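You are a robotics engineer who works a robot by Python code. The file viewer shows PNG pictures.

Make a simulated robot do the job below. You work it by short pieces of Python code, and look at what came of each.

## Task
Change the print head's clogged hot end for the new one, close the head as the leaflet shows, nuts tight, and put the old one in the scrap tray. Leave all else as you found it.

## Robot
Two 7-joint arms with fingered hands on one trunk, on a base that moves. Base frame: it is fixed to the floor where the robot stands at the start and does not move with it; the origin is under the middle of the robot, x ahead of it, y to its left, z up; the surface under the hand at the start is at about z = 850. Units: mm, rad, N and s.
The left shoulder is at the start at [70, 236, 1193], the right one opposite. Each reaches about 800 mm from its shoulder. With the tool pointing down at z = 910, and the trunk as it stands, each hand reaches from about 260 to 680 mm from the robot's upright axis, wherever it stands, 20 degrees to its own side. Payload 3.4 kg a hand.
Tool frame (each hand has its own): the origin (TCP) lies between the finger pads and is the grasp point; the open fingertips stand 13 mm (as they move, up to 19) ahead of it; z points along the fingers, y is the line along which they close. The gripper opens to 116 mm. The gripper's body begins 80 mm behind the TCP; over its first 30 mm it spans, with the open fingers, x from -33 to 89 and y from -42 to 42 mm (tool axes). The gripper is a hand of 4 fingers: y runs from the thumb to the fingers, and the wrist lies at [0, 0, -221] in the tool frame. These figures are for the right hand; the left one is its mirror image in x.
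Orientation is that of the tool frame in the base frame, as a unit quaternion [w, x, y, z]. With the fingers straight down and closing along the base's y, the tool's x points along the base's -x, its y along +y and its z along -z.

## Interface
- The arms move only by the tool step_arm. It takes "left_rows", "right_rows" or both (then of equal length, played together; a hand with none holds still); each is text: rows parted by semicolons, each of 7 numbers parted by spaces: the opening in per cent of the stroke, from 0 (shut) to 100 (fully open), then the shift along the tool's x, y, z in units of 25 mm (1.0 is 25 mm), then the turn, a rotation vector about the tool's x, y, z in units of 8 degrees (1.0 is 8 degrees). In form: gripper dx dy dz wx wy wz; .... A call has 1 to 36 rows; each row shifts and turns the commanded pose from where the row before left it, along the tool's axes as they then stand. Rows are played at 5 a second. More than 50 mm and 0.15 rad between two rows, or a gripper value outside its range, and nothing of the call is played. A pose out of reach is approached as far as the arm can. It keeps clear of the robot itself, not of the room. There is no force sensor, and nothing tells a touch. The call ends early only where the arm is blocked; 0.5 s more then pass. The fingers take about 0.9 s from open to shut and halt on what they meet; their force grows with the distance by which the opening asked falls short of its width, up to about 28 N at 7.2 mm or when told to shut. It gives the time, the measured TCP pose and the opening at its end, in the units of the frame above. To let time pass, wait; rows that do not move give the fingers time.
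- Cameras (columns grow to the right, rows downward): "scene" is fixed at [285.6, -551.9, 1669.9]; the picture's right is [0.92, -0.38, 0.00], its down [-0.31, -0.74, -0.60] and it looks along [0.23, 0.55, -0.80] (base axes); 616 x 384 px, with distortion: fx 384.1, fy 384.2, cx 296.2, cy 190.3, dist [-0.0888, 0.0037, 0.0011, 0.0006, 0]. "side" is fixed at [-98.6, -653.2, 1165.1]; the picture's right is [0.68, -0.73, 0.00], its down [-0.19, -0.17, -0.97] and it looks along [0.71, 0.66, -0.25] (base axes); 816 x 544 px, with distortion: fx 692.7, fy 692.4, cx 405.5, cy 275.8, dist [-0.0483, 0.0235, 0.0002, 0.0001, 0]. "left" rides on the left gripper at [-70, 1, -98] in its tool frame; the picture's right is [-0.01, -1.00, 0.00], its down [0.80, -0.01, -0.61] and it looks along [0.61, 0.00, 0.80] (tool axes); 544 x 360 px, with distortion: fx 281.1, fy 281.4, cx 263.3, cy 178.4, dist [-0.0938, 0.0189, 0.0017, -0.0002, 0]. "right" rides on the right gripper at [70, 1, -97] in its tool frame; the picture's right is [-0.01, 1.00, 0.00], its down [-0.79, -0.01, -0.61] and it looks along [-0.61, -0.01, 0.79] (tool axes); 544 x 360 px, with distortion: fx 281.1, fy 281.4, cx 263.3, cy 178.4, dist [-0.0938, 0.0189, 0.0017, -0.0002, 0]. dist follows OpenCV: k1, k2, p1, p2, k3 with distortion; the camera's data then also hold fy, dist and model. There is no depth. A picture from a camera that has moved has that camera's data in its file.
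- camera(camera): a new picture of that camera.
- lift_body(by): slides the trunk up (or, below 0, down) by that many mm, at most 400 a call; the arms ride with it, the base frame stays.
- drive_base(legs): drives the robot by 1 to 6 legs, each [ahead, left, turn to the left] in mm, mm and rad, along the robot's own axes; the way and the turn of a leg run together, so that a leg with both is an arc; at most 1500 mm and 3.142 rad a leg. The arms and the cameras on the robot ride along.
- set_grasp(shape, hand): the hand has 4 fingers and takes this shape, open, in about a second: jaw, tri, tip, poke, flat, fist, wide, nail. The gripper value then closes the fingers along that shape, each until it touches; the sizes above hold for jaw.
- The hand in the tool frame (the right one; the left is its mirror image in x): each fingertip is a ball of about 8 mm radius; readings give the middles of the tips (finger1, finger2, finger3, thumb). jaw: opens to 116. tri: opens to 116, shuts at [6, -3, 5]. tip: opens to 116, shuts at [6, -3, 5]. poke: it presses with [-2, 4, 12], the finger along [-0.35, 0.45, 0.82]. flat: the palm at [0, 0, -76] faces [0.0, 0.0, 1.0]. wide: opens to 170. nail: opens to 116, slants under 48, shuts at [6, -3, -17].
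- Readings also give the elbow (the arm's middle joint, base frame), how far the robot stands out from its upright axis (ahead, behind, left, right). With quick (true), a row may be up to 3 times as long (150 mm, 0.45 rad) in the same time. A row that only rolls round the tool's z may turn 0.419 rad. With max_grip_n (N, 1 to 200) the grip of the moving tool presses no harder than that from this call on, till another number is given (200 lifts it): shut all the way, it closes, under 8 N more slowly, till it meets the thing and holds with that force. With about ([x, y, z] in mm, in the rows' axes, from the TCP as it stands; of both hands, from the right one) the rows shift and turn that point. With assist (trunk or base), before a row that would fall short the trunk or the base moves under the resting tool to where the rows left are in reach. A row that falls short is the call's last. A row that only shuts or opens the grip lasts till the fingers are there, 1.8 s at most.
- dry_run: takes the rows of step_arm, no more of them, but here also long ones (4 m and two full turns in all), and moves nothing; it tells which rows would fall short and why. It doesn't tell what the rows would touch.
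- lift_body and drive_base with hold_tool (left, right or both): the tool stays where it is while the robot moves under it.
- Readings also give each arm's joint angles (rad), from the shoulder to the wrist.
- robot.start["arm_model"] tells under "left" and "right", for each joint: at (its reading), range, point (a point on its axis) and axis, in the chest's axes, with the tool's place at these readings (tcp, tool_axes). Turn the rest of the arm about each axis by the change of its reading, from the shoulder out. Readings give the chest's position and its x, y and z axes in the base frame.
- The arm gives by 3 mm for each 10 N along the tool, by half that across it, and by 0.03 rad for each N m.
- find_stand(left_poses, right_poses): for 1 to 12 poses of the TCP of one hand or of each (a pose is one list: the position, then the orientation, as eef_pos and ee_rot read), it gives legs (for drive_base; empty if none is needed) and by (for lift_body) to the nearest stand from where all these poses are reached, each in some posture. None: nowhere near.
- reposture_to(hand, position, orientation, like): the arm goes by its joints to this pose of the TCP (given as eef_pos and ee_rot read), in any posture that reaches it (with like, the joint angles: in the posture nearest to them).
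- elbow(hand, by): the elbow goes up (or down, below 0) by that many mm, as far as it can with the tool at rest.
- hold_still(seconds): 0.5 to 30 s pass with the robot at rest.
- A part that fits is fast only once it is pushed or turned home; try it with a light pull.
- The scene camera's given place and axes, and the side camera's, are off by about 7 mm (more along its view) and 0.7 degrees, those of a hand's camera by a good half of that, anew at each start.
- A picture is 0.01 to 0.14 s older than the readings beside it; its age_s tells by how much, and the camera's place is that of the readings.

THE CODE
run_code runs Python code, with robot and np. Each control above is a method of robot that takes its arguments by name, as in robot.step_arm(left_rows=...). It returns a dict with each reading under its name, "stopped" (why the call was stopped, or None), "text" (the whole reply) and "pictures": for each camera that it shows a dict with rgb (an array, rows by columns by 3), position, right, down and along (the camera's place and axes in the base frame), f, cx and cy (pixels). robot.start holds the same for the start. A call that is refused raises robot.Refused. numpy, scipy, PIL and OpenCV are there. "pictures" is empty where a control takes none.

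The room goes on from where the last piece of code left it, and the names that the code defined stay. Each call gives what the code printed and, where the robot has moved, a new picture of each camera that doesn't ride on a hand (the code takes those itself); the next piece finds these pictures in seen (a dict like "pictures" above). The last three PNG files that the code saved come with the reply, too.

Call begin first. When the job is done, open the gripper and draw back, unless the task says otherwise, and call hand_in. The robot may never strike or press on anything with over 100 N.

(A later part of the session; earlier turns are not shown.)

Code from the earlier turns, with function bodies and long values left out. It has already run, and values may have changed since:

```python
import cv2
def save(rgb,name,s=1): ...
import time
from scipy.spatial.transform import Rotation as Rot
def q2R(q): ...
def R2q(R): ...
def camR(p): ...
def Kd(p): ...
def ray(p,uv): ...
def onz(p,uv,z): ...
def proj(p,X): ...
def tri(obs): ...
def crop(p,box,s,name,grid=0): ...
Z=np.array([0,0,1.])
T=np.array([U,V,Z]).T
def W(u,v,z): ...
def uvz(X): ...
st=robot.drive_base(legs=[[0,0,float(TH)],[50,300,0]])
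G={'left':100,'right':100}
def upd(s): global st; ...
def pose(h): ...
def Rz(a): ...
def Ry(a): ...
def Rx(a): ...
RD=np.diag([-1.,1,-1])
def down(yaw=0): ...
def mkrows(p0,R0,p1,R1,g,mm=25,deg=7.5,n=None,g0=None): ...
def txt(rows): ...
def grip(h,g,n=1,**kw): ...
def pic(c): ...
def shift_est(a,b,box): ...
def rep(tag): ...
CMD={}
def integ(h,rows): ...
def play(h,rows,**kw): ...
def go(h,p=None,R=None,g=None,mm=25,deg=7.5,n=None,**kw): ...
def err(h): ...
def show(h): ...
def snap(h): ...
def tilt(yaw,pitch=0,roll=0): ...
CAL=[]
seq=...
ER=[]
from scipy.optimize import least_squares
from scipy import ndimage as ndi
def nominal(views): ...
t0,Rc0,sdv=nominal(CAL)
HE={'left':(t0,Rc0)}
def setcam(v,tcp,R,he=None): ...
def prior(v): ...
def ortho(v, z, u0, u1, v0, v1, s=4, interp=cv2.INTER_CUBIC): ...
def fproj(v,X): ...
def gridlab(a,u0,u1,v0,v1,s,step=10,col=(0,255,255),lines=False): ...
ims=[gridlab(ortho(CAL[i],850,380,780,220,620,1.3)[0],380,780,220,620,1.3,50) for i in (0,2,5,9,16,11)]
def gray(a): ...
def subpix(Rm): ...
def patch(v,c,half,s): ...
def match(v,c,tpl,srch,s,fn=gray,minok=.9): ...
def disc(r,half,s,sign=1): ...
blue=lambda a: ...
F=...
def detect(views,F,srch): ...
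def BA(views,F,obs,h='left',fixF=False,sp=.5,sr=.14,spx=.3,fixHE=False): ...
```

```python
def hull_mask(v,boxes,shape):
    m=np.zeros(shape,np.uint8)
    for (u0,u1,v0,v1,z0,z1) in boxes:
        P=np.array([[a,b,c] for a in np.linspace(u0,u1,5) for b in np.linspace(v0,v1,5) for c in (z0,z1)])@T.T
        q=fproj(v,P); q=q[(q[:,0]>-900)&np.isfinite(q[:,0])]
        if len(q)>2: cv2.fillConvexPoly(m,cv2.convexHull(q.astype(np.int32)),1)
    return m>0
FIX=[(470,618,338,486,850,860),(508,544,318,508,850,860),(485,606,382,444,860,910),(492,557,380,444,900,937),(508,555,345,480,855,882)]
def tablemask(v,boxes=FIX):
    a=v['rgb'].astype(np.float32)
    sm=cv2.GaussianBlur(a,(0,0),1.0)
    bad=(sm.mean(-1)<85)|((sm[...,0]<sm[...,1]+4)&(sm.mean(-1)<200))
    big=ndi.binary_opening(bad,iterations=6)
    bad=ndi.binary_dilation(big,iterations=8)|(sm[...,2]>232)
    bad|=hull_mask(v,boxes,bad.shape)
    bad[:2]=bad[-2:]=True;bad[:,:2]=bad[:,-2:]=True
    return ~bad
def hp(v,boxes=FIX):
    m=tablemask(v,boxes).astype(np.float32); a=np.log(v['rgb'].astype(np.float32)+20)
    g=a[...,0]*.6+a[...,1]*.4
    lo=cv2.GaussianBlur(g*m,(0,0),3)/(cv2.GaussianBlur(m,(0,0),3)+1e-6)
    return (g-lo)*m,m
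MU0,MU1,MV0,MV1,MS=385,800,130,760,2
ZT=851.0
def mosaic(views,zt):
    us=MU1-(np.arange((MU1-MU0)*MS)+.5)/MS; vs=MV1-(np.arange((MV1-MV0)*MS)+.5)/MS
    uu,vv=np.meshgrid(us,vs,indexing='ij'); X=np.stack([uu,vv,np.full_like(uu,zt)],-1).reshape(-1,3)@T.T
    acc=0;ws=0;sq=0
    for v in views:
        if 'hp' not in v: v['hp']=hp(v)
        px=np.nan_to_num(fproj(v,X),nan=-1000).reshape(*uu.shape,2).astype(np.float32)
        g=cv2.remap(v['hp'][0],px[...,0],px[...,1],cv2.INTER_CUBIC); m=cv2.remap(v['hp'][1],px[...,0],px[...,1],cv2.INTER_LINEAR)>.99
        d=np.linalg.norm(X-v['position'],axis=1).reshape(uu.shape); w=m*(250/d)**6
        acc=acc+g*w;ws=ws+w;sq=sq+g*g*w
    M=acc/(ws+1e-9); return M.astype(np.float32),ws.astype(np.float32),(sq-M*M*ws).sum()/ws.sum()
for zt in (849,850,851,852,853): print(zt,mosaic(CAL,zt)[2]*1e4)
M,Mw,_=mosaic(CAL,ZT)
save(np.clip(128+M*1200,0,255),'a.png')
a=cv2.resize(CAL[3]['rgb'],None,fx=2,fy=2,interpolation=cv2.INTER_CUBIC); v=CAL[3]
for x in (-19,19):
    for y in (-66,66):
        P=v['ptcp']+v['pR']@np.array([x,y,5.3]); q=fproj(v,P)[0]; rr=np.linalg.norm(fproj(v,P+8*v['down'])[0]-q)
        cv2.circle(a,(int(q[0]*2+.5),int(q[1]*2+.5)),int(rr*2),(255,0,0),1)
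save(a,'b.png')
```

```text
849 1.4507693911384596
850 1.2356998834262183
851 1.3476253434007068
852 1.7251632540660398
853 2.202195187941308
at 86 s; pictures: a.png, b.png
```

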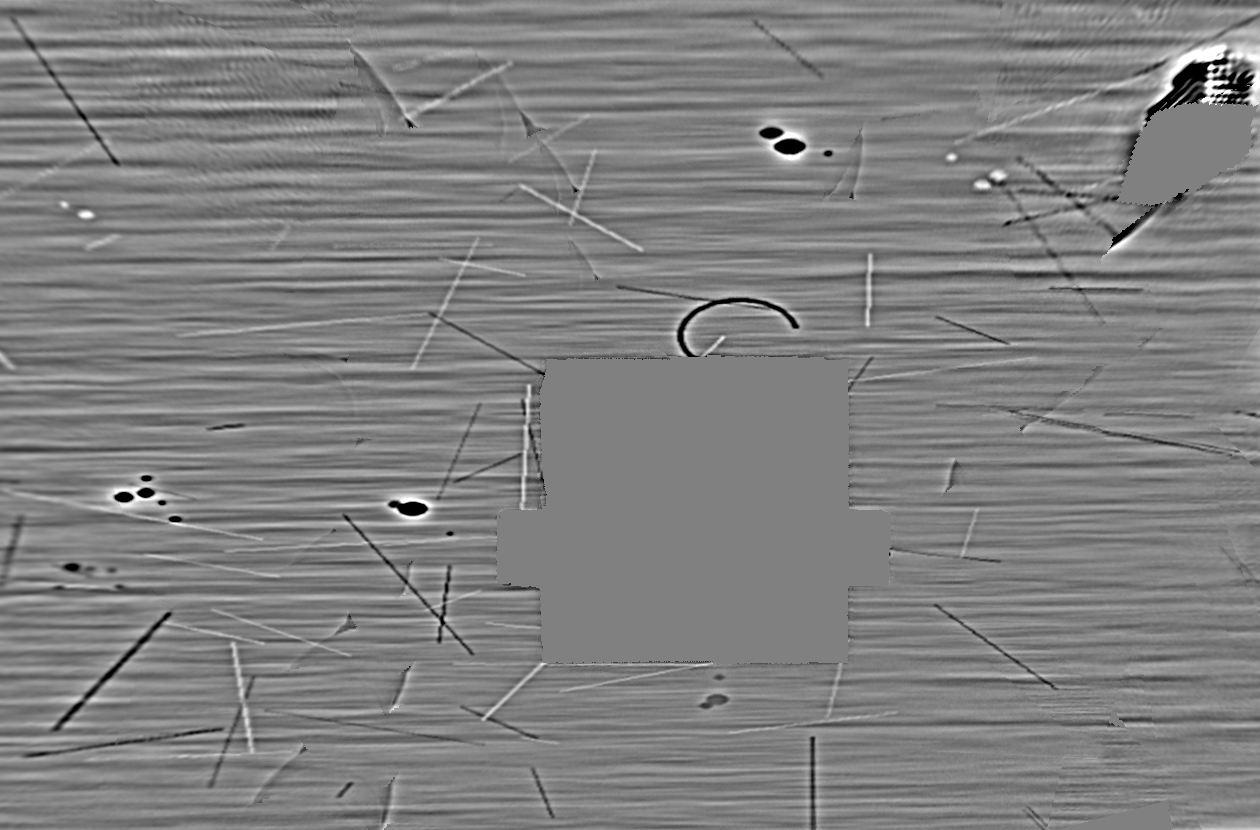

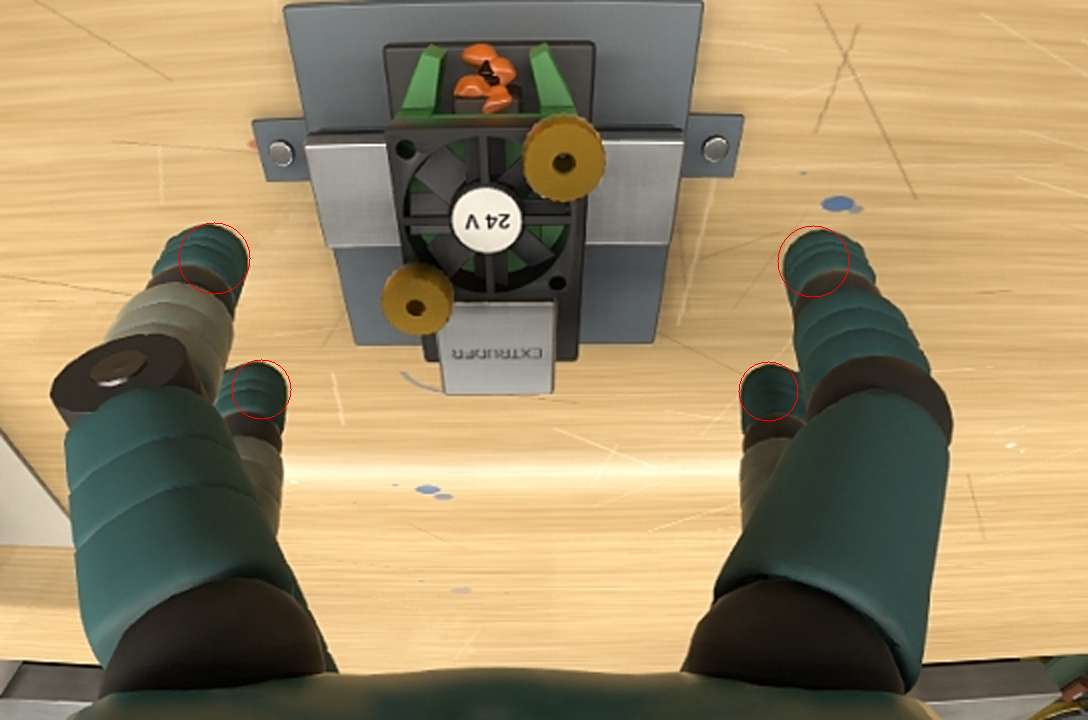

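```python
ZT=850.2
def setmap(views):
    global M,Mw,MP
    M,Mw,_=mosaic(views,ZT)
    ok=(Mw>1e-3); ok[:int((MU1-660)*MS),int((MV1-215)*MS):]=False
    ok=ndi.binary_erosion(ok,iterations=3)
    M=np.clip(M,-.15,.15)*ok
    MP=[(cv2.GaussianBlur(M,(0,0),sg*MS) if sg else M,ok) for sg in (1.5,.6,0)]
_rays={}
def rays(v):
    k=(v['h'],)
    if k not in _rays:
        Hh,Ww=v['rgb'].shape[:2]; y,x=np.mgrid[:Hh,:Ww]; K,d=Kd(v)
        n=cv2.undistortPointsIter(np.stack([x,y],-1).reshape(-1,1,2).astype(float),K,d,None,None,(3,30,1e-9))[:,0]
        _rays[k]=np.c_[n,np.ones(len(n))].reshape(Hh,Ww,3)
    return _rays[k]
def loc(v,boxes=None,verbose=False,sp=.8,sr=.2,init=None):
    g,m=v['hp']=hp(v,FIX+(boxes or []))
    p0,R0=init or prior(v); t,Rc=HE[v['h']]
    sel=np.zeros(m.shape,bool); sel[::2,::2]=True; sel&=ndi.binary_erosion(m>0,iterations=2)
    rt=rays(v)[sel]@Rc.T
    def hit(d):
        R=T.T@Rot.from_rotvec(np.radians(d[3:])).as_matrix()@R0; o=T.T@(p0+d[:3])+R@t; w=rt@R.T
        k=(ZT-o[2])/np.minimum(w[:,2],-1e-3)
        return np.array([(MU1-(o[0]+k*w[:,0]))*MS-.5,(MV1-(o[1]+k*w[:,1]))*MS-.5])
    d=np.zeros(6); gc=np.clip(g,-.15,.15)
    for (Mi,ok),sg in zip(MP,(1.8,.7,0)):
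        gi=(cv2.GaussianBlur(gc,(0,0),sg) if sg else gc)[sel]
        for it in range(8):
            c=hit(d); good=ndi.map_coordinates(ok.astype(np.uint8),c,order=0,cval=0)>0
            f=lambda c:ndi.map_coordinates(Mi,c[:,good],order=1)
            f0=f(c); gu=f(c+[[.5],[0]])-f(c-[[.5],[0]]); gv=f(c+[[0],[.5]])-f(c-[[0],[.5]])
            J=[]
            for j in range(6):
                e=np.zeros(6);e[j]=.01; dc=(hit(d+e)-c)[:,good]/.01; J.append(gu*dc[0]+gv*dc[1])
            J=np.array(J).T; r_=gi[good]-f0; sig=1.48*np.median(abs(r_))+1e-5
            w=1/(1+(r_/(3*sig))**2)/(sig*4)**2
            Pm=np.diag([1/sp**2]*3+[1/sr**2]*3); H=J.T@(J*w[:,None])+Pm
            dd=np.linalg.solve(H,J.T@(w*r_)-Pm@d); d+=dd
            if abs(dd).max()<.004: break
    cc=np.corrcoef(gi[good],f0)[0,1]; sd_=np.sqrt(np.diag(np.linalg.inv(H)))
    setcam(v,p0+d[:3],Rot.from_rotvec(np.radians(d[3:])).as_matrix()@R0); v['cc']=cc
    if verbose: print('loc',uvz(v['ptcp']),'-cmd',uvz(v['ptcp']-v['cmd'][0]),uvz(Rot.from_matrix(v['pR']@v['cmd'][1].T).as_rotvec(degrees=True)),'-read',uvz(v['ptcp']-v['tcp']),'cc %.2f'%cc,'n',good.sum(),'sd',sd_[:3])
    return v
setmap(CAL)
for it in range(2):
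    for v in CAL: loc(v,verbose=it==1)
    setmap(CAL)
obs=detect(CAL,F,2)
for n in F:
    oo=[(CAL[k],q) for k,nn,q,s_ in obs if nn==n]; X,e=tri(oo); print(n,uvz(X),np.round(np.mean(e),2),np.round(max(e),2)); F[n][0]=uvz(X)
```

```text
loc [ 534.68  420.2  1010.17] -cmd [ 0.68 -0.8   0.17] [-0.15  0.13 -0.09] -read [-0.4  -0.38 -1.13] cc 0.93 n 17891 sd [0.04 0.06 0.06]
loc [535.59 420.81 975.76] -cmd [ 1.59 -0.19  0.75] [-0.13 -0.07  0.22] -read [ 0.57 -0.28  0.06] cc 0.93 n 16839 sd [0.04 0.04 0.03]
loc [ 533.47  420.05 1000.82] -cmd [-0.53 -0.95  0.82] [-0.08  0.13  0.07] -read [0.83 0.03 0.02] cc 0.92 n 14037 sd [0.08 0.06 0.05]
loc [534.63 420.66 965.8 ] -cmd [ 0.63 -0.34  0.81] [ 0.12  0.   -0.15] -read [ 0.44  0.58 -0.1 ] cc 0.92 n 17504 sd [0.02 0.05 0.05]
loc [534.51 420.74 974.96] -cmd [ 0.51 -0.26 -0.04] [-0.06  0.18 -0.01] -read [-0.28 -0.06 -0.94] cc 0.92 n 17616 sd [0.03 0.05 0.03]
loc [ 533.89  420.99 1010.38] -cmd [-0.11 -0.01  0.38] [ 0.17 -0.05 -0.18] -read [-0.53 -0.33 -0.22] cc 0.91 n 15295 sd [0.07 0.06 0.04]
loc [533.85 420.71 965.86] -cmd [-0.15 -0.29  0.86] [ 0.17  0.03 -0.02] -read [-0.14  0.37  0.16] cc 0.92 n 14942 sd [0.05 0.05 0.03]
loc [532.84 420.53 975.49] -cmd [-1.16 -0.47  0.48] [ 0.02 -0.29 -0.27] -read [-0.27  0.05  0.59] cc 0.91 n 14442 sd [0.06 0.05 0.04]
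loc [533.82 420.22 964.49] -cmd [-0.18 -0.78 -0.51] [-0.06 -0.22 -0.21] -read [-0.23  0.39 -0.01] cc 0.83 n 14102 sd [0.06 0.06 0.06]
loc [ 532.96  419.71 1005.08] -cmd [-1.04 -1.29  0.08] [ 0.26 -0.15 -0.39] -read [-1.06 -0.22 -1.42] cc 0.88 n 14426 sd [0.09 0.08 0.06]
loc [547.91 421.01 975.86] -cmd [-1.09  0.01  0.86] [ 0.21 -0.05  0.09] -read [-0.27 -0.58  0.16] cc 0.89 n 18977 sd [0.05 0.04 0.03]
loc [533.75 405.74 975.12] -cmd [-0.24 -0.26  0.12] [-0.04 -0.31 -0.  ] -read [ 0.25 -0.6  -0.08] cc 0.94 n 15737 sd [0.05 0.05 0.03]
loc [533.62 435.43 975.87] -cmd [-0.37 -0.57  0.87] [-0.26 -0.22 -0.01] -read [-0.25 -0.19  0.57] cc 0.92 n 12804 sd [0.05 0.06 0.03]
loc [533.69 420.45 985.1 ] -cmd [-0.31 -0.55  0.1 ] [ 0.05 -0.33  0.12] -read [-0.62 -0.2   0.4 ] cc 0.92 n 12734 sd [0.06 0.05 0.04]
loc [533.57 421.15 984.46] -cmd [-0.43  0.15 -0.53] [-0.02  0.05  0.08] -read [-0.25  0.24  0.16] cc 0.94 n 14944 sd [0.05 0.06 0.04]
loc [549.41 420.92 975.06] -cmd [ 0.41 -0.08  0.06] [-0.22 -0.1   0.06] -read [ 0.31 -0.75 -0.14] cc 0.93 n 14938 sd [0.03 0.06 0.06]
loc [519.   420.33 975.62] -cmd [-0.   -0.67  0.62] [-0.04  0.11  0.11] -read [ 0.62 -0.62 -0.78] cc 0.92 n 22519 sd [0.03 0.04 0.03]
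loc [534.39 421.53 984.78] -cmd [ 0.39  0.53 -0.22] [-0.05  0.19  0.03] -read [-0.92  0.04  0.18] cc 0.93 n 17854 sd [0.03 0.05 0.05]
label [523.8  412.27 922.82] 0.11 0.19
A [503.43 432.14 935.41] 0.13 0.24
B [544.28 392.11 935.16] 0.21 0.39
blue1 [545.76 554.04 850.36] 0.08 0.13
blue2 [726.54 365.14 851.1 ] 0.28 0.62
at 86 s; pictures: none, as the robot has not moved
```

```python
NA=np.array([503.43,432.14]); NB=np.array([544.28,392.11])
PN=np.array([-19.,0,4.2])   # near pinch point in left tool frame
def at(P,R,off=None):
    off=PN if off is None else off
    return W(*P)-R@off
R=tilt(-170,5); print(T.T@R[:,0])
go('left',at([*NA,965],R),R); show('left')
ims=[]
for g in (60,45,35,30,25,20,17,12,30):
    grip('left',g,2); print(g,st['left_opening'],st['left_fingertips'])
    if g in (35,17): v=loc(snap('left'),verbose=True); ims.append(v['rgb'])
save(np.vstack(ims),'a.png',2)
```

```text
[0.98 0.17 0.09]
left uvz [521.43 434.82 969.6 ] ypr [-169.97    5.06    0.12] err [-0.28 -0.54 -1.24] [-0.11 -0.08  0.02] open 115.6 q [ 1.55  0.69 -1.56  1.83  1.47 -1.55 -0.26] t 86.8
60 70.3 [[-18.4, 41.8, 4.8], [19.2, 41.8, 5.0], [19.7, -42.1, 5.6], [-18.6, -42.9, 5.5]]
45 51.8 [[-18.8, 33.4, 5.3], [18.4, 34.7, 3.4], [18.4, -32.9, 3.9], [-19.3, -33.8, 3.9]]
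35 39.0 [[-18.7, 28.5, 5.1], [18.5, 28.2, 4.6], [18.6, -28.1, 5.4], [-19.7, -27.7, 5.3]]
loc [521.94 434.83 970.42] -cmd [ 0.23 -0.54 -0.42] [-0.09  0.19  0.11] -read [ 0.66 -0.15  1.02] cc 0.89 n 14544 sd [0.03 0.07 0.06]
30 35.6 [[-18.8, 24.9, 3.8], [18.7, 24.6, 4.4], [19.3, -25.4, 4.2], [-19.3, -24.6, 4.1]]
25 27.9 [[-19.1, 21.8, 4.7], [19.1, 21.7, 5.0], [18.4, -21.8, 5.1], [-19.6, -21.6, 5.8]]
20 21.9 [[-19.2, 19.8, 4.0], [19.2, 19.1, 5.7], [18.5, -19.2, 4.9], [-19.3, -18.9, 6.0]]
17 19.1 [[-19.7, 16.1, 3.6], [18.8, 17.2, 4.2], [18.7, -16.4, 4.0], [-19.0, -17.1, 4.5]]
loc [521.94 434.86 970.4 ] -cmd [ 0.23 -0.51 -0.44] [-0.1   0.18  0.11] -read [ 0.57 -0.15  1.  ] cc 0.89 n 14549 sd [0.03 0.07 0.06]
12 14.5 [[-19.3, 14.3, 4.7], [19.1, 14.7, 4.3], [19.2, -13.9, 3.7], [-18.2, -14.1, 4.1]]
30 34.7 [[-19.7, 25.0, 5.6], [19.1, 25.1, 5.6], [18.8, -24.8, 3.6], [-18.7, -25.6, 5.1]]
at 97 s; pictures: scene, side, a.png
```

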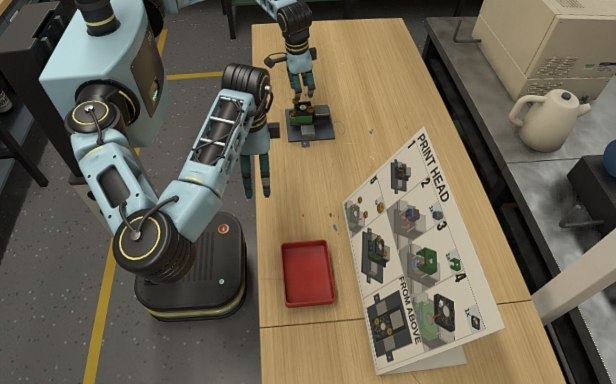

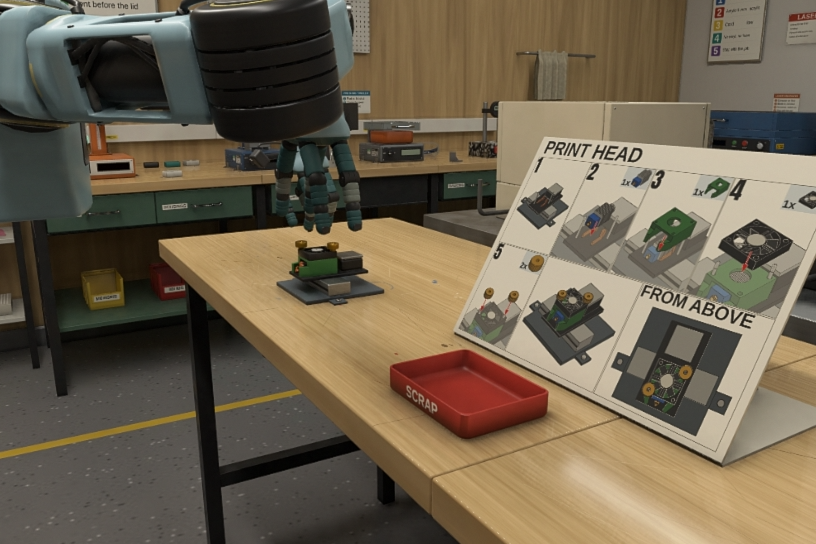

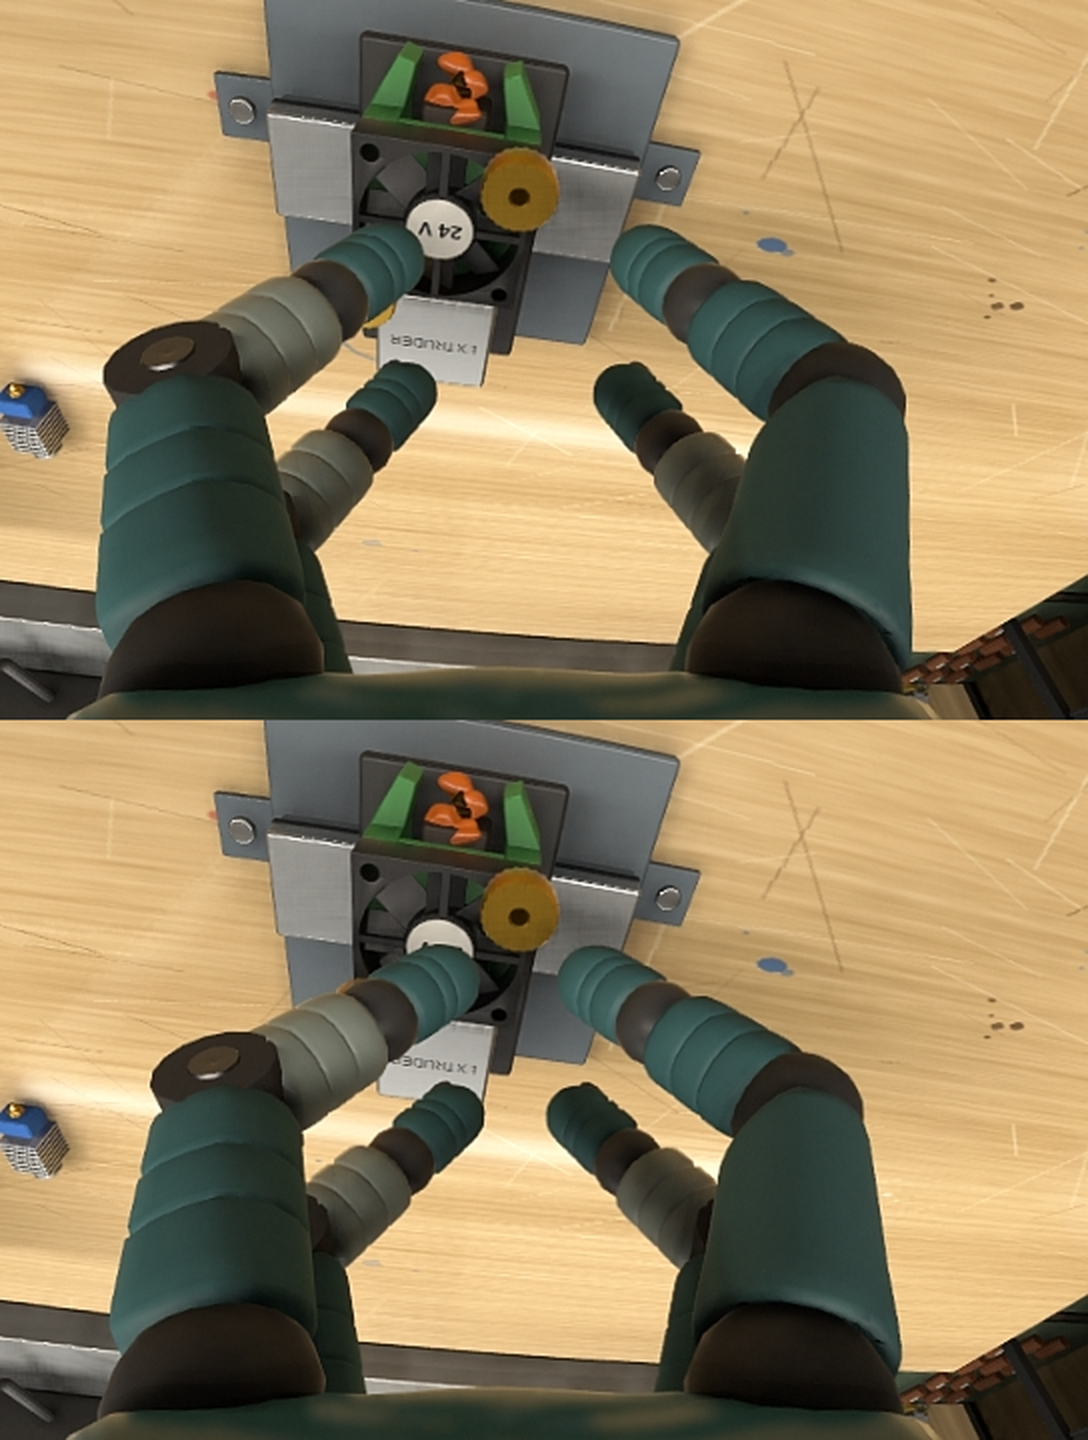

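```python
PN=np.array([-19.,0,4.7])
BOX=[]   # extra things on the table, masked for localisation
def L(verbose=False): return loc(snap('left'),boxes=BOX,verbose=verbose)
def point(v,off): return uvz(v['ptcp']+v['pR']@off)
def settle(P,R,off=None,tol=.35,it=3,g=None,mm=10,gain=.9,verbose=True):
    off=PN if off is None else off
    go('left',at(P,R,off),R,g=g,mm=mm)
    for k in range(it+1):
        v=L(); e=np.array(P)-point(v,off)
        if abs(e).max()<tol or k==it: break
        go('left',CMD['left'][0]+gain*W(*e),R)
    if verbose: print('settled',point(v,off),'e',e,'k',k,'cc %.2f'%v['cc'],'rot',uvz(Rot.from_matrix(v['pR']@R.T).as_rotvec(degrees=True)))
    return v
def nutz(v,N,z0):
    # height of the nut's top from its hole, given its axis
    m=match(v,np.array([*N,z0]),F['A'][1],4,4)
    if not m: return None
    o,d=ray(v,m[1]); o=uvz(o); d=uvz(d); k=((np.array(N)-o[:2])@d[:2])/(d[:2]@d[:2]); X=o+k*d
    return np.r_[X[:2]-N,X[2],m[2]]
def zoom(v,P,half=45,s=5):
    q=fproj(v,W(*P))[0]; x0=int(np.clip(q[0]-half,0,544-2*half)); y0=int(np.clip(q[1]-half,0,360-2*half))
    return crop(v,(x0,y0,x0+2*half,y0+2*half),s,None)
R=tilt(-165,5); grip('left',28)
settle([*NA,948],R)
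v=settle([*NA,932.3],R,mm=5); print(nutz(v,NA,935))
save(v['rgb'],'a.png',2)
```

```text
settled [503.71 431.91 948.41] e [-0.28  0.23 -0.41] k 3 cc 0.86 rot [-0.07  0.29 -0.11]
settled [503.17 431.84 932.09] e [0.26 0.3  0.21] k 2 cc 0.89 rot [-0.08  0.28 -0.12]
[ -0.02   0.09 935.43   0.97]
at 102 s; pictures: scene, side, a.png
```

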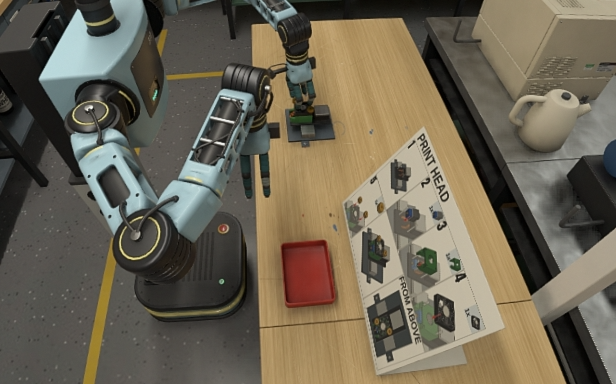

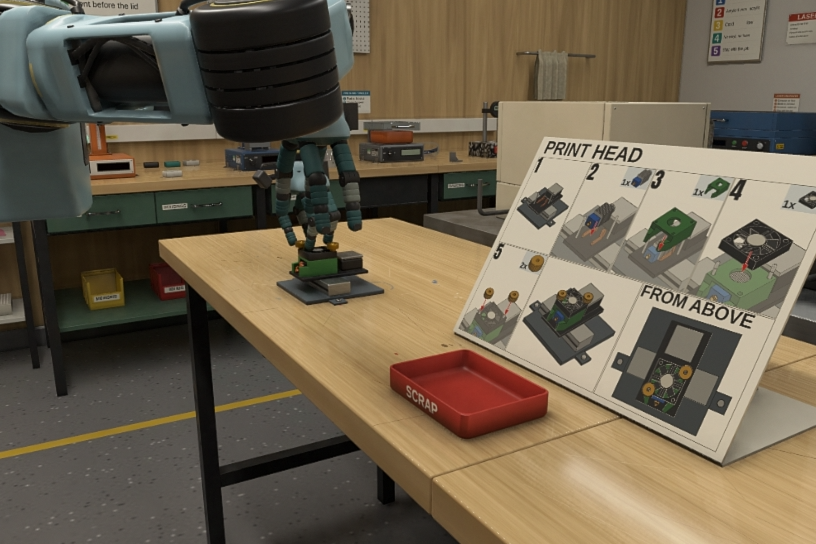

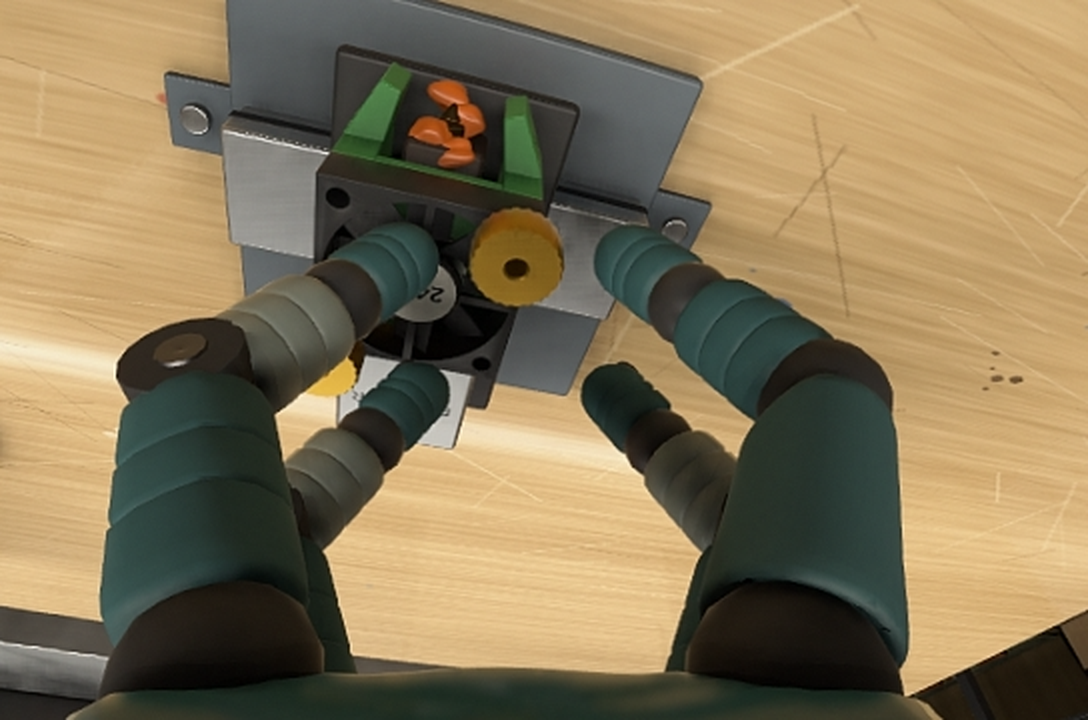

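```python
def ramp(h,g,n=4,**kw):
    g0=G[h]; return play(h,[[g0+(g-g0)*(k+1)/n,0,0,0,0,0,0] for k in range(n)]+[[g,0,0,0,0,0,0]],**kw)
def twistrows(P,y0,y1,dz=0,pitch=5,g=None,deg=7.5,off=None):
    off=PN if off is None else off
    n=int(np.ceil(abs(y1-y0)/deg)); p,R=CMD['left']; rows=[]
    for k in range(1,n+1):
        R1=tilt(y0+(y1-y0)*k/n,pitch); p1=at([P[0],P[1],P[2]+dz*k/n],R1,off)+W(*BIAS)
        rows+=mkrows(p,R,p1,R1,G['left'] if g is None else g,n=1); p,R=p1,R1
    return rows
BIAS=np.array([0,.35,-.3])
ramp('left',10); print(st['left_opening'],st['left_fingertips'])
v1=L(True); print(nutz(v1,NA,935))
play('left',twistrows([*NA,932.3],-165,-135)); show('left'); print(st['left_fingertips'])
v2=L(True); print(nutz(v2,NA,935))
save(np.vstack([v1['rgb'][:240,100:440],v2['rgb'][:240,100:440]]),'a.png',3)
```

```text
19.2 [[-19.2, 14.6, 3.8], [18.9, 4.8, 0.0], [19.8, -5.3, 0.4], [-18.8, -15.2, 2.9]]
loc [520.93 436.14 937.82] -cmd [ 0.42  0.53 -0.88] [-0.1   0.23 -0.07] -read [0.43 0.04 0.52] cc 0.89 n 14744 sd [0.03 0.05 0.05]
[ -0.03   0.11 935.41   0.96]
left uvz [515.62 443.89 938.4 ] ypr [-134.96    4.81    0.11] err [-0.91 -1.7   0.06] [-0.21  0.06  0.03] open 18.8 q [ 1.47  0.69 -1.56  1.82  1.4  -1.56  0.35] t 105.5
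[[-19.2, 14.6, 3.8], [18.9, 4.8, 0.0], [19.8, -5.3, 0.4], [-17.5, -14.8, 3.2]]
loc [516.85 444.84 937.91] -cmd [ 0.32 -0.75 -0.43] [-0.2   0.17  0.02] -read [ 1.23  0.95 -0.49] cc 0.91 n 13789 sd [0.03 0.05 0.04]
[  0.02  -0.02 934.98   0.7 ]
at 105 s; pictures: scene, side, a.png
```

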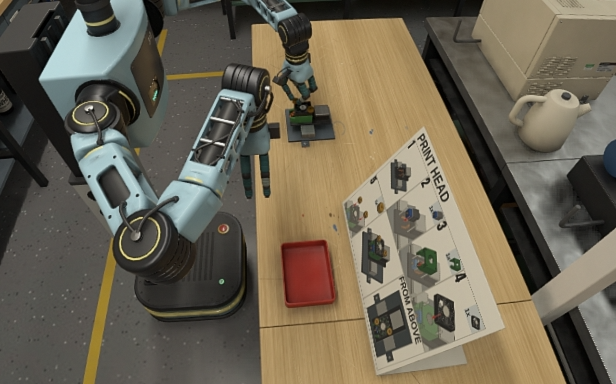

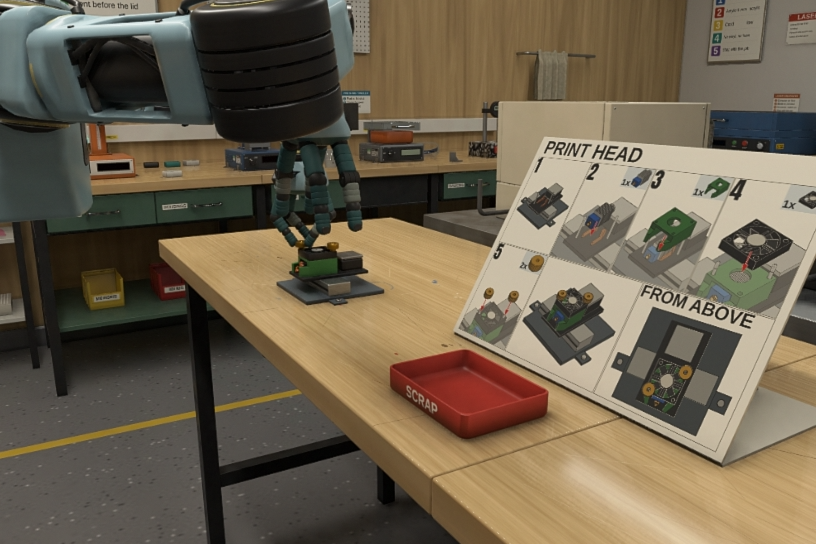

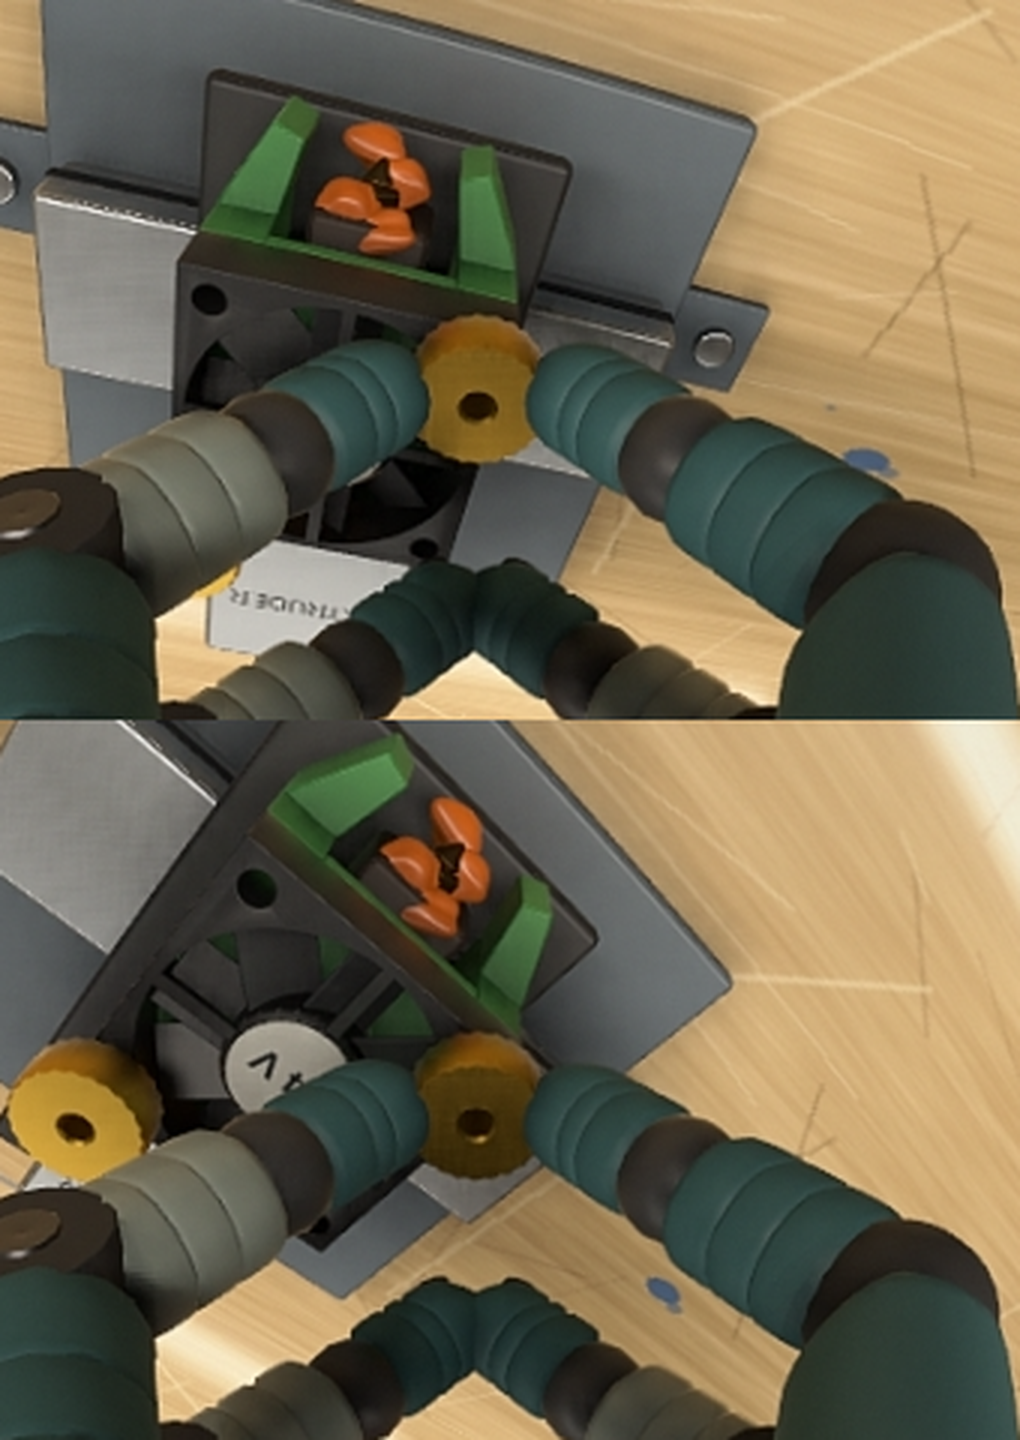

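```python
ims=[]
for a,b,z in ((-135,-60,932.3),(-60,15,932.5)):
    play('left',twistrows([*NA,z],a,b,.2)); show('left'); print(st['left_fingertips'])
    v2=L(True); print(point(v2,PN),nutz(v2,NA,935)); ims.append(v2['rgb'][:240,100:440])
save(np.vstack(ims),'a.png',3)
```

```text
left uvz [495.27 447.19 938.2 ] ypr [-59.87   5.12   0.15] err [ 1.1  -1.35 -0.33] [ 0.18 -0.07  0.11] open 18.8 q [ 1.44  0.69 -1.52  1.82  1.46 -1.65  1.66] t 108.0
[[-19.2, 14.6, 3.8], [18.9, 4.8, 0.0], [19.8, -5.3, 0.4], [-19.2, -14.8, 3.1]]
loc [494.66 448.46 937.8 ] -cmd [ 0.49 -0.08 -0.73] [ 0.12 -0.33  0.02] -read [-0.61  1.27 -0.4 ] cc 0.90 n 9871 sd [0.07 0.05 0.04]
[503.96 432.44 931.48] [  0.34   0.18 935.     0.45]
left uvz [486.06 427.59 937.5 ] ypr [14.96  4.7  -0.11] err [ 0.53 -0.11 -1.23] [-0.03 -0.32 -0.03] open 18.8 q [ 1.4   0.69 -1.48  1.82  1.52 -1.6   2.96] t 110.5
[[-19.2, 14.6, 3.8], [18.9, 4.8, 0.0], [19.8, -5.3, 0.4], [-19.2, -14.8, 3.1]]
loc [485.33 427.99 937.78] -cmd [-0.2   0.29 -0.94] [ 0.26 -0.47 -0.32] -read [-0.73  0.4   0.28] cc 0.77 n 12287 sd [0.06 0.08 0.06]
[503.29 432.71 931.61] [  1.53  -4.79 930.8   -1.  ]
at 110 s; pictures: scene, side, a.png
```

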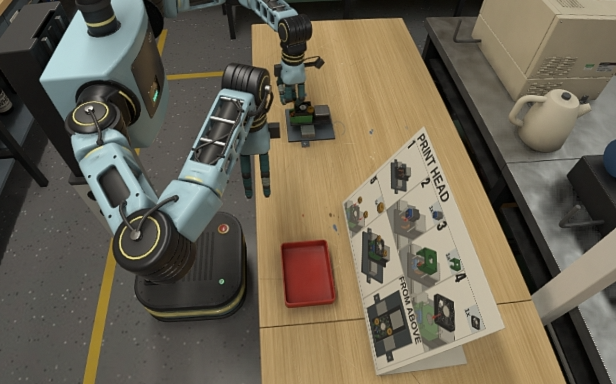

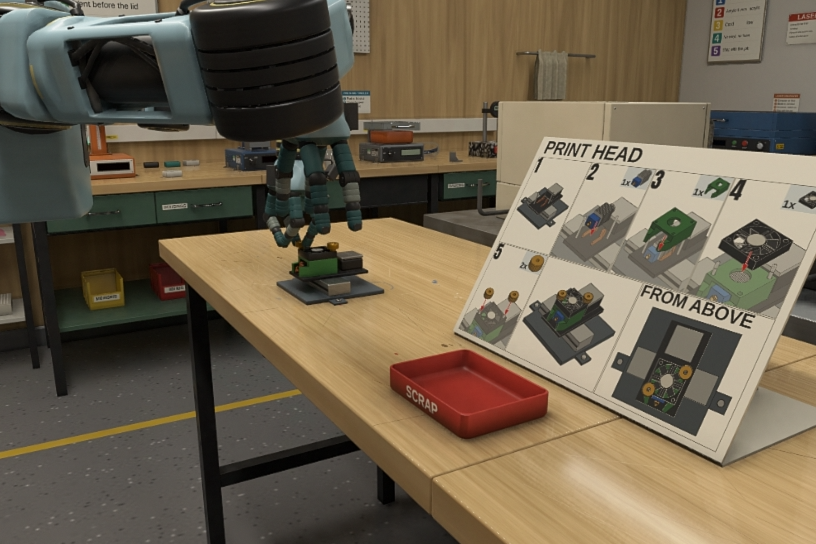

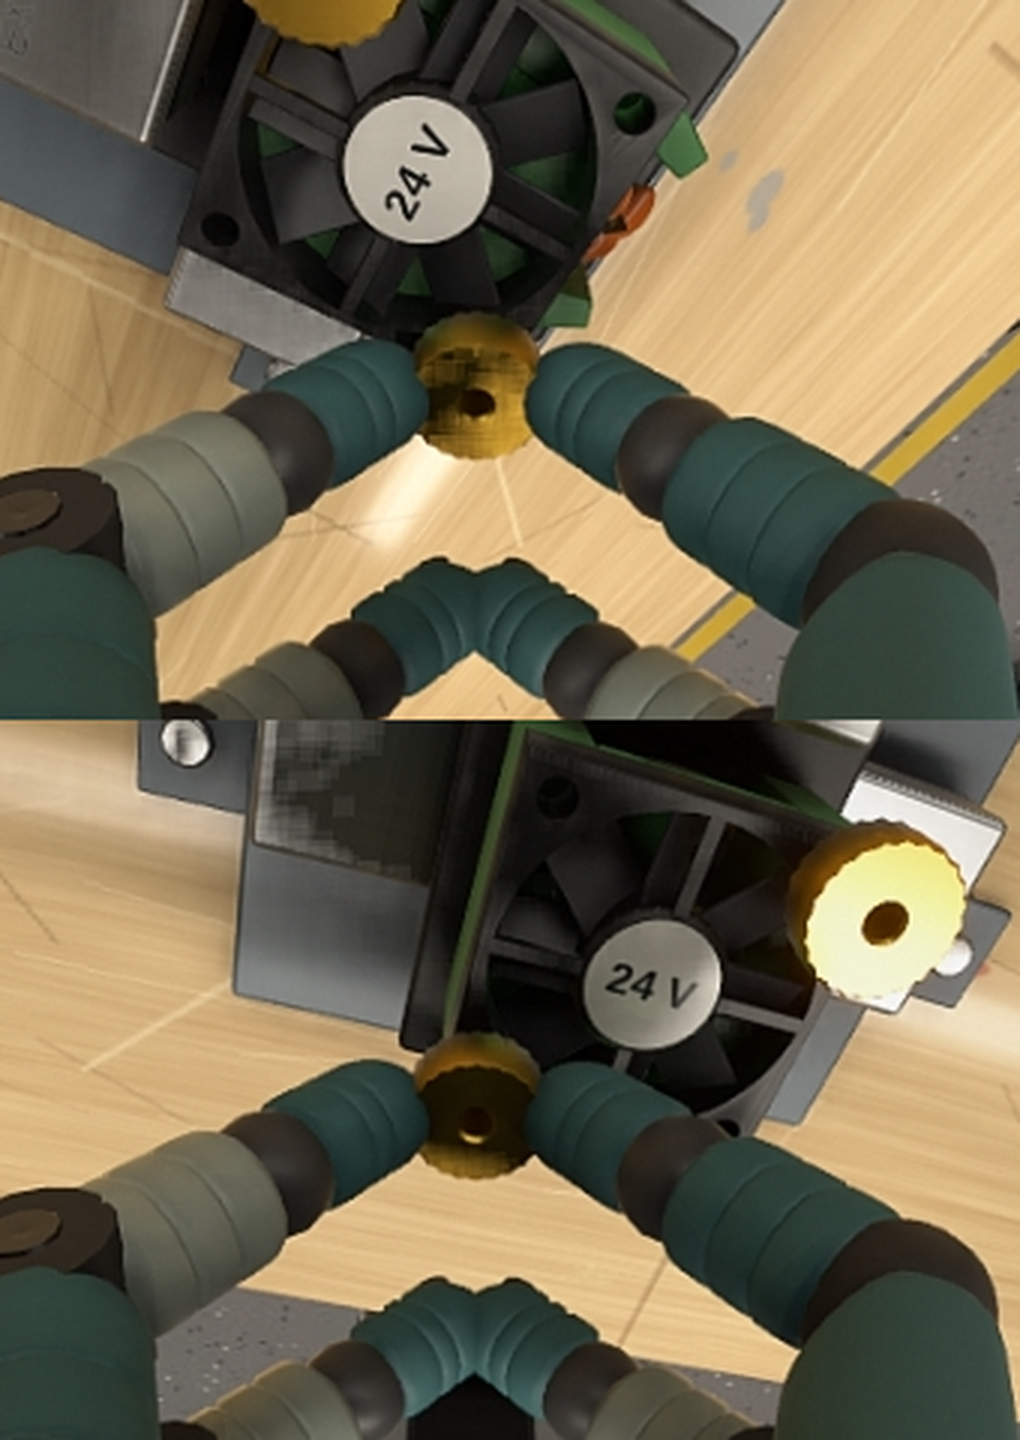

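```python
ramp('left',25,3); print(st['left_opening'],st['left_fingertips'])
play('left',twistrows([*NA,932.7],15,-165,-.4,deg=8.4)); show('left')
v=L(True); print(point(v,PN),nutz(v,NA,935))
save(v['rgb'][:240,100:440],'a.png',3)
```

```text
28.3 [[-19.1, 22.1, 4.0], [19.5, 21.0, 4.0], [18.5, -21.5, 4.1], [-19.7, -22.1, 4.1]]
left uvz [520.72 435.75 937.8 ] ypr [-165.15    4.93    0.11] err [-0.6  -1.53 -0.52] [-0.12  0.03 -0.16] open 29.5 q [ 1.52  0.69 -1.61  1.83  1.43 -1.5  -0.17] t 117.3
loc [520.83 436.34 937.63] -cmd [-0.49 -0.93 -0.69] [ 0.06  0.17 -0.  ] -read [ 0.11  0.6  -0.17] cc 0.89 n 14903 sd [0.03 0.06 0.05]
[502.92 431.56 931.35] [ -0.02   0.07 935.7    0.96]
at 117 s; pictures: scene, side, a.png
```

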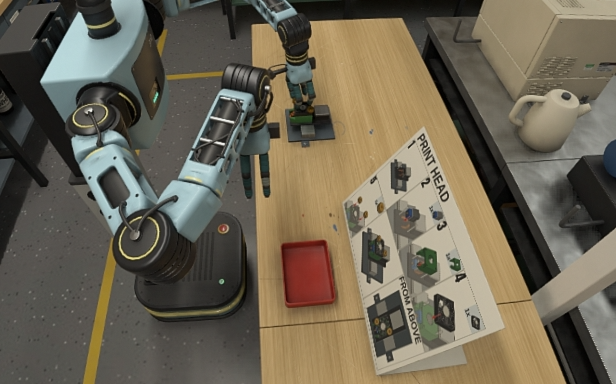

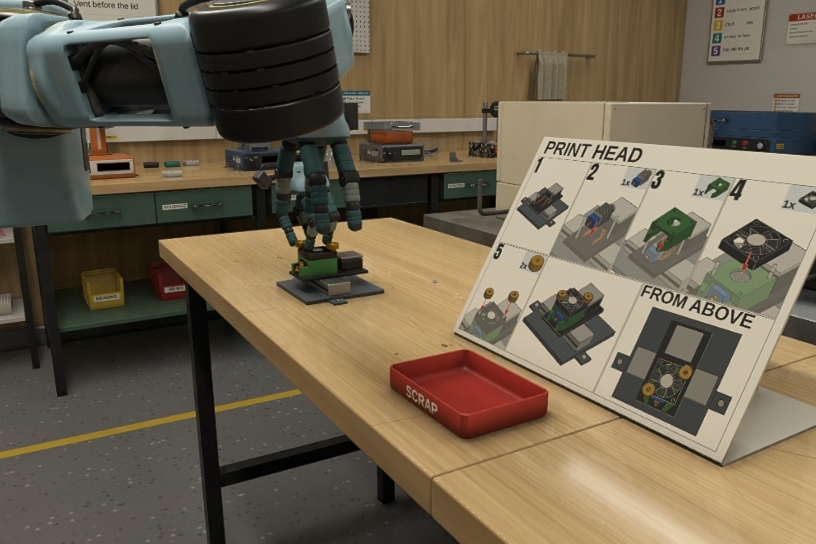

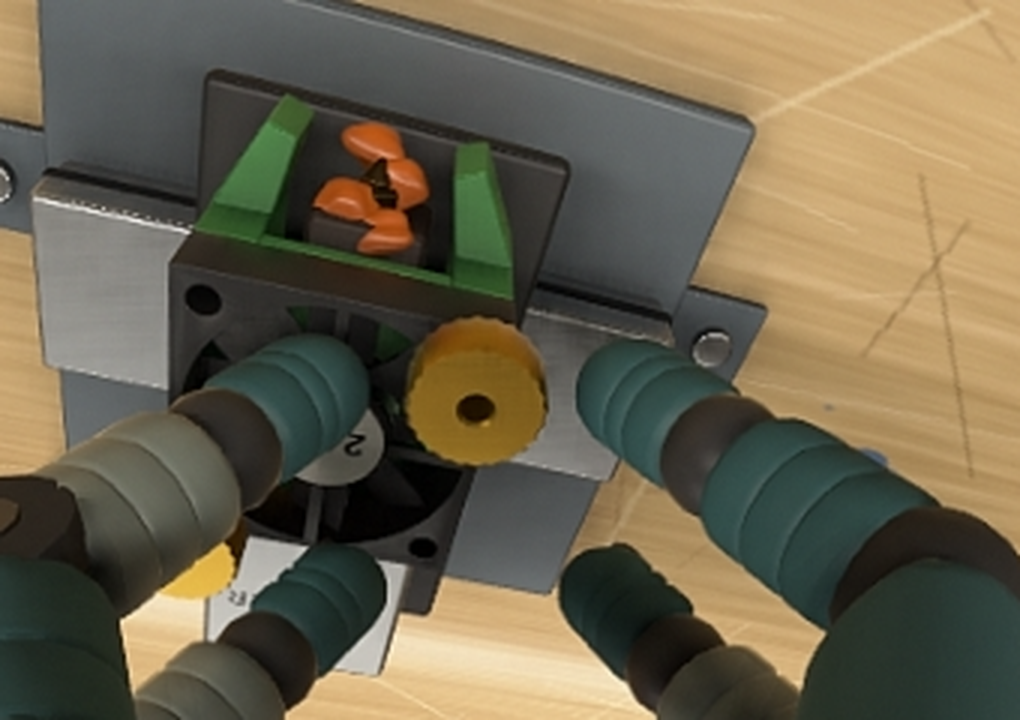

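```python
BIAS=np.array([.1,.4,.3])
def rise(va,vb,N,z):
    # how far the nut rose between two pictures taken from nearly the same place
    tpl,_=patch(va,np.array([*N,z]),7.5,4); m=match(vb,np.array([*N,z]),gray(tpl),3.5,4)
    if not m: return np.nan,0
    o,d=ray(vb,m[1]); o=uvz(o); d=uvz(d); k=((np.array(N)-o[:2])@d[:2])/(d[:2]@d[:2])
    return (o+k*d)[2]-z,m[2]
def unscrew(N,ztop,y0,y1,nmax,pitch=.7,gz=3.6):
    dz=pitch*abs(y1-y0)/360
    for i in range(nmax):
        zg=max(ztop-gz,932.0)
        ramp('left',11,3)
        play('left',twistrows([*N,zg],y0,y1,dz,deg=8.4)); ztop+=dz
        va=L(); go('left',CMD['left'][0]+Z*2.5); vb=L()
        rs=rise(va,vb,N,ztop); hr=(vb['ptcp']-va['ptcp'])[2]
        if not rs[0]<1.2 or rs[1]<.6:
            print('free? nut rise',rs,'hand',hr,'ztop',ztop,st['left_opening']); return ztop,True,va,vb
        go('left',CMD['left'][0]-Z*2.5); ramp('left',25,2)
        zg2=max(ztop-gz,932.0)
        play('left',twistrows([*N,zg+dz],y1,y0,zg2-zg-dz,deg=8.4))
        v=L(); nz=nutz(v,N,ztop)
        print(i,'pull: nut %.2f (%.2f) hand %.2f'%(*rs,hr),'| pinch',point(v,PN),'top',nz,'exp %.2f'%ztop)
        if nz is None or nz[3]<.8 or abs(nz[2]-ztop)>1 or abs(nz[:2]).max()>.8: print('odd'); return ztop,None,vb,v
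        ztop=.5*(ztop+nz[2])
    return ztop,False,vb,v
t_=time.time()
zA,free,va,vb=unscrew(NA,935.75,-165,15,6); print(time.time()-t_)
save(np.vstack([va['rgb'][:240,100:440],vb['rgb'][:240,100:440]]),'a.png',3)
```

```text
0 pull: nut 0.05 (0.95) hand 0.36 | pinch [503.88 431.67 930.86] top [ -0.02   0.09 936.12   0.96] exp 936.10
1 pull: nut -0.08 (0.98) hand 0.61 | pinch [504.   431.34 931.35] top [ -0.02   0.07 936.46   0.96] exp 936.46
2 pull: nut -0.00 (0.98) hand 0.24 | pinch [504.43 430.53 931.16] top [ -0.04   0.14 936.9    0.97] exp 936.81
3 pull: nut 0.01 (0.98) hand 0.62 | pinch [504.59 429.4  930.8 ] top [ -0.02   0.09 937.23   0.96] exp 937.20
4 pull: nut -1.68 (0.72) hand -2.46 | pinch [505.71 429.86 930.93] top [ -0.02   0.06 937.63   0.96] exp 937.57
free? nut rise (np.float64(2.3871168557825513), np.float32(0.40266347)) hand -2.6682973869920943 ztop 937.9467450809697 13.9
199.6347005367279
at 196 s; pictures: scene, side, a.png
```

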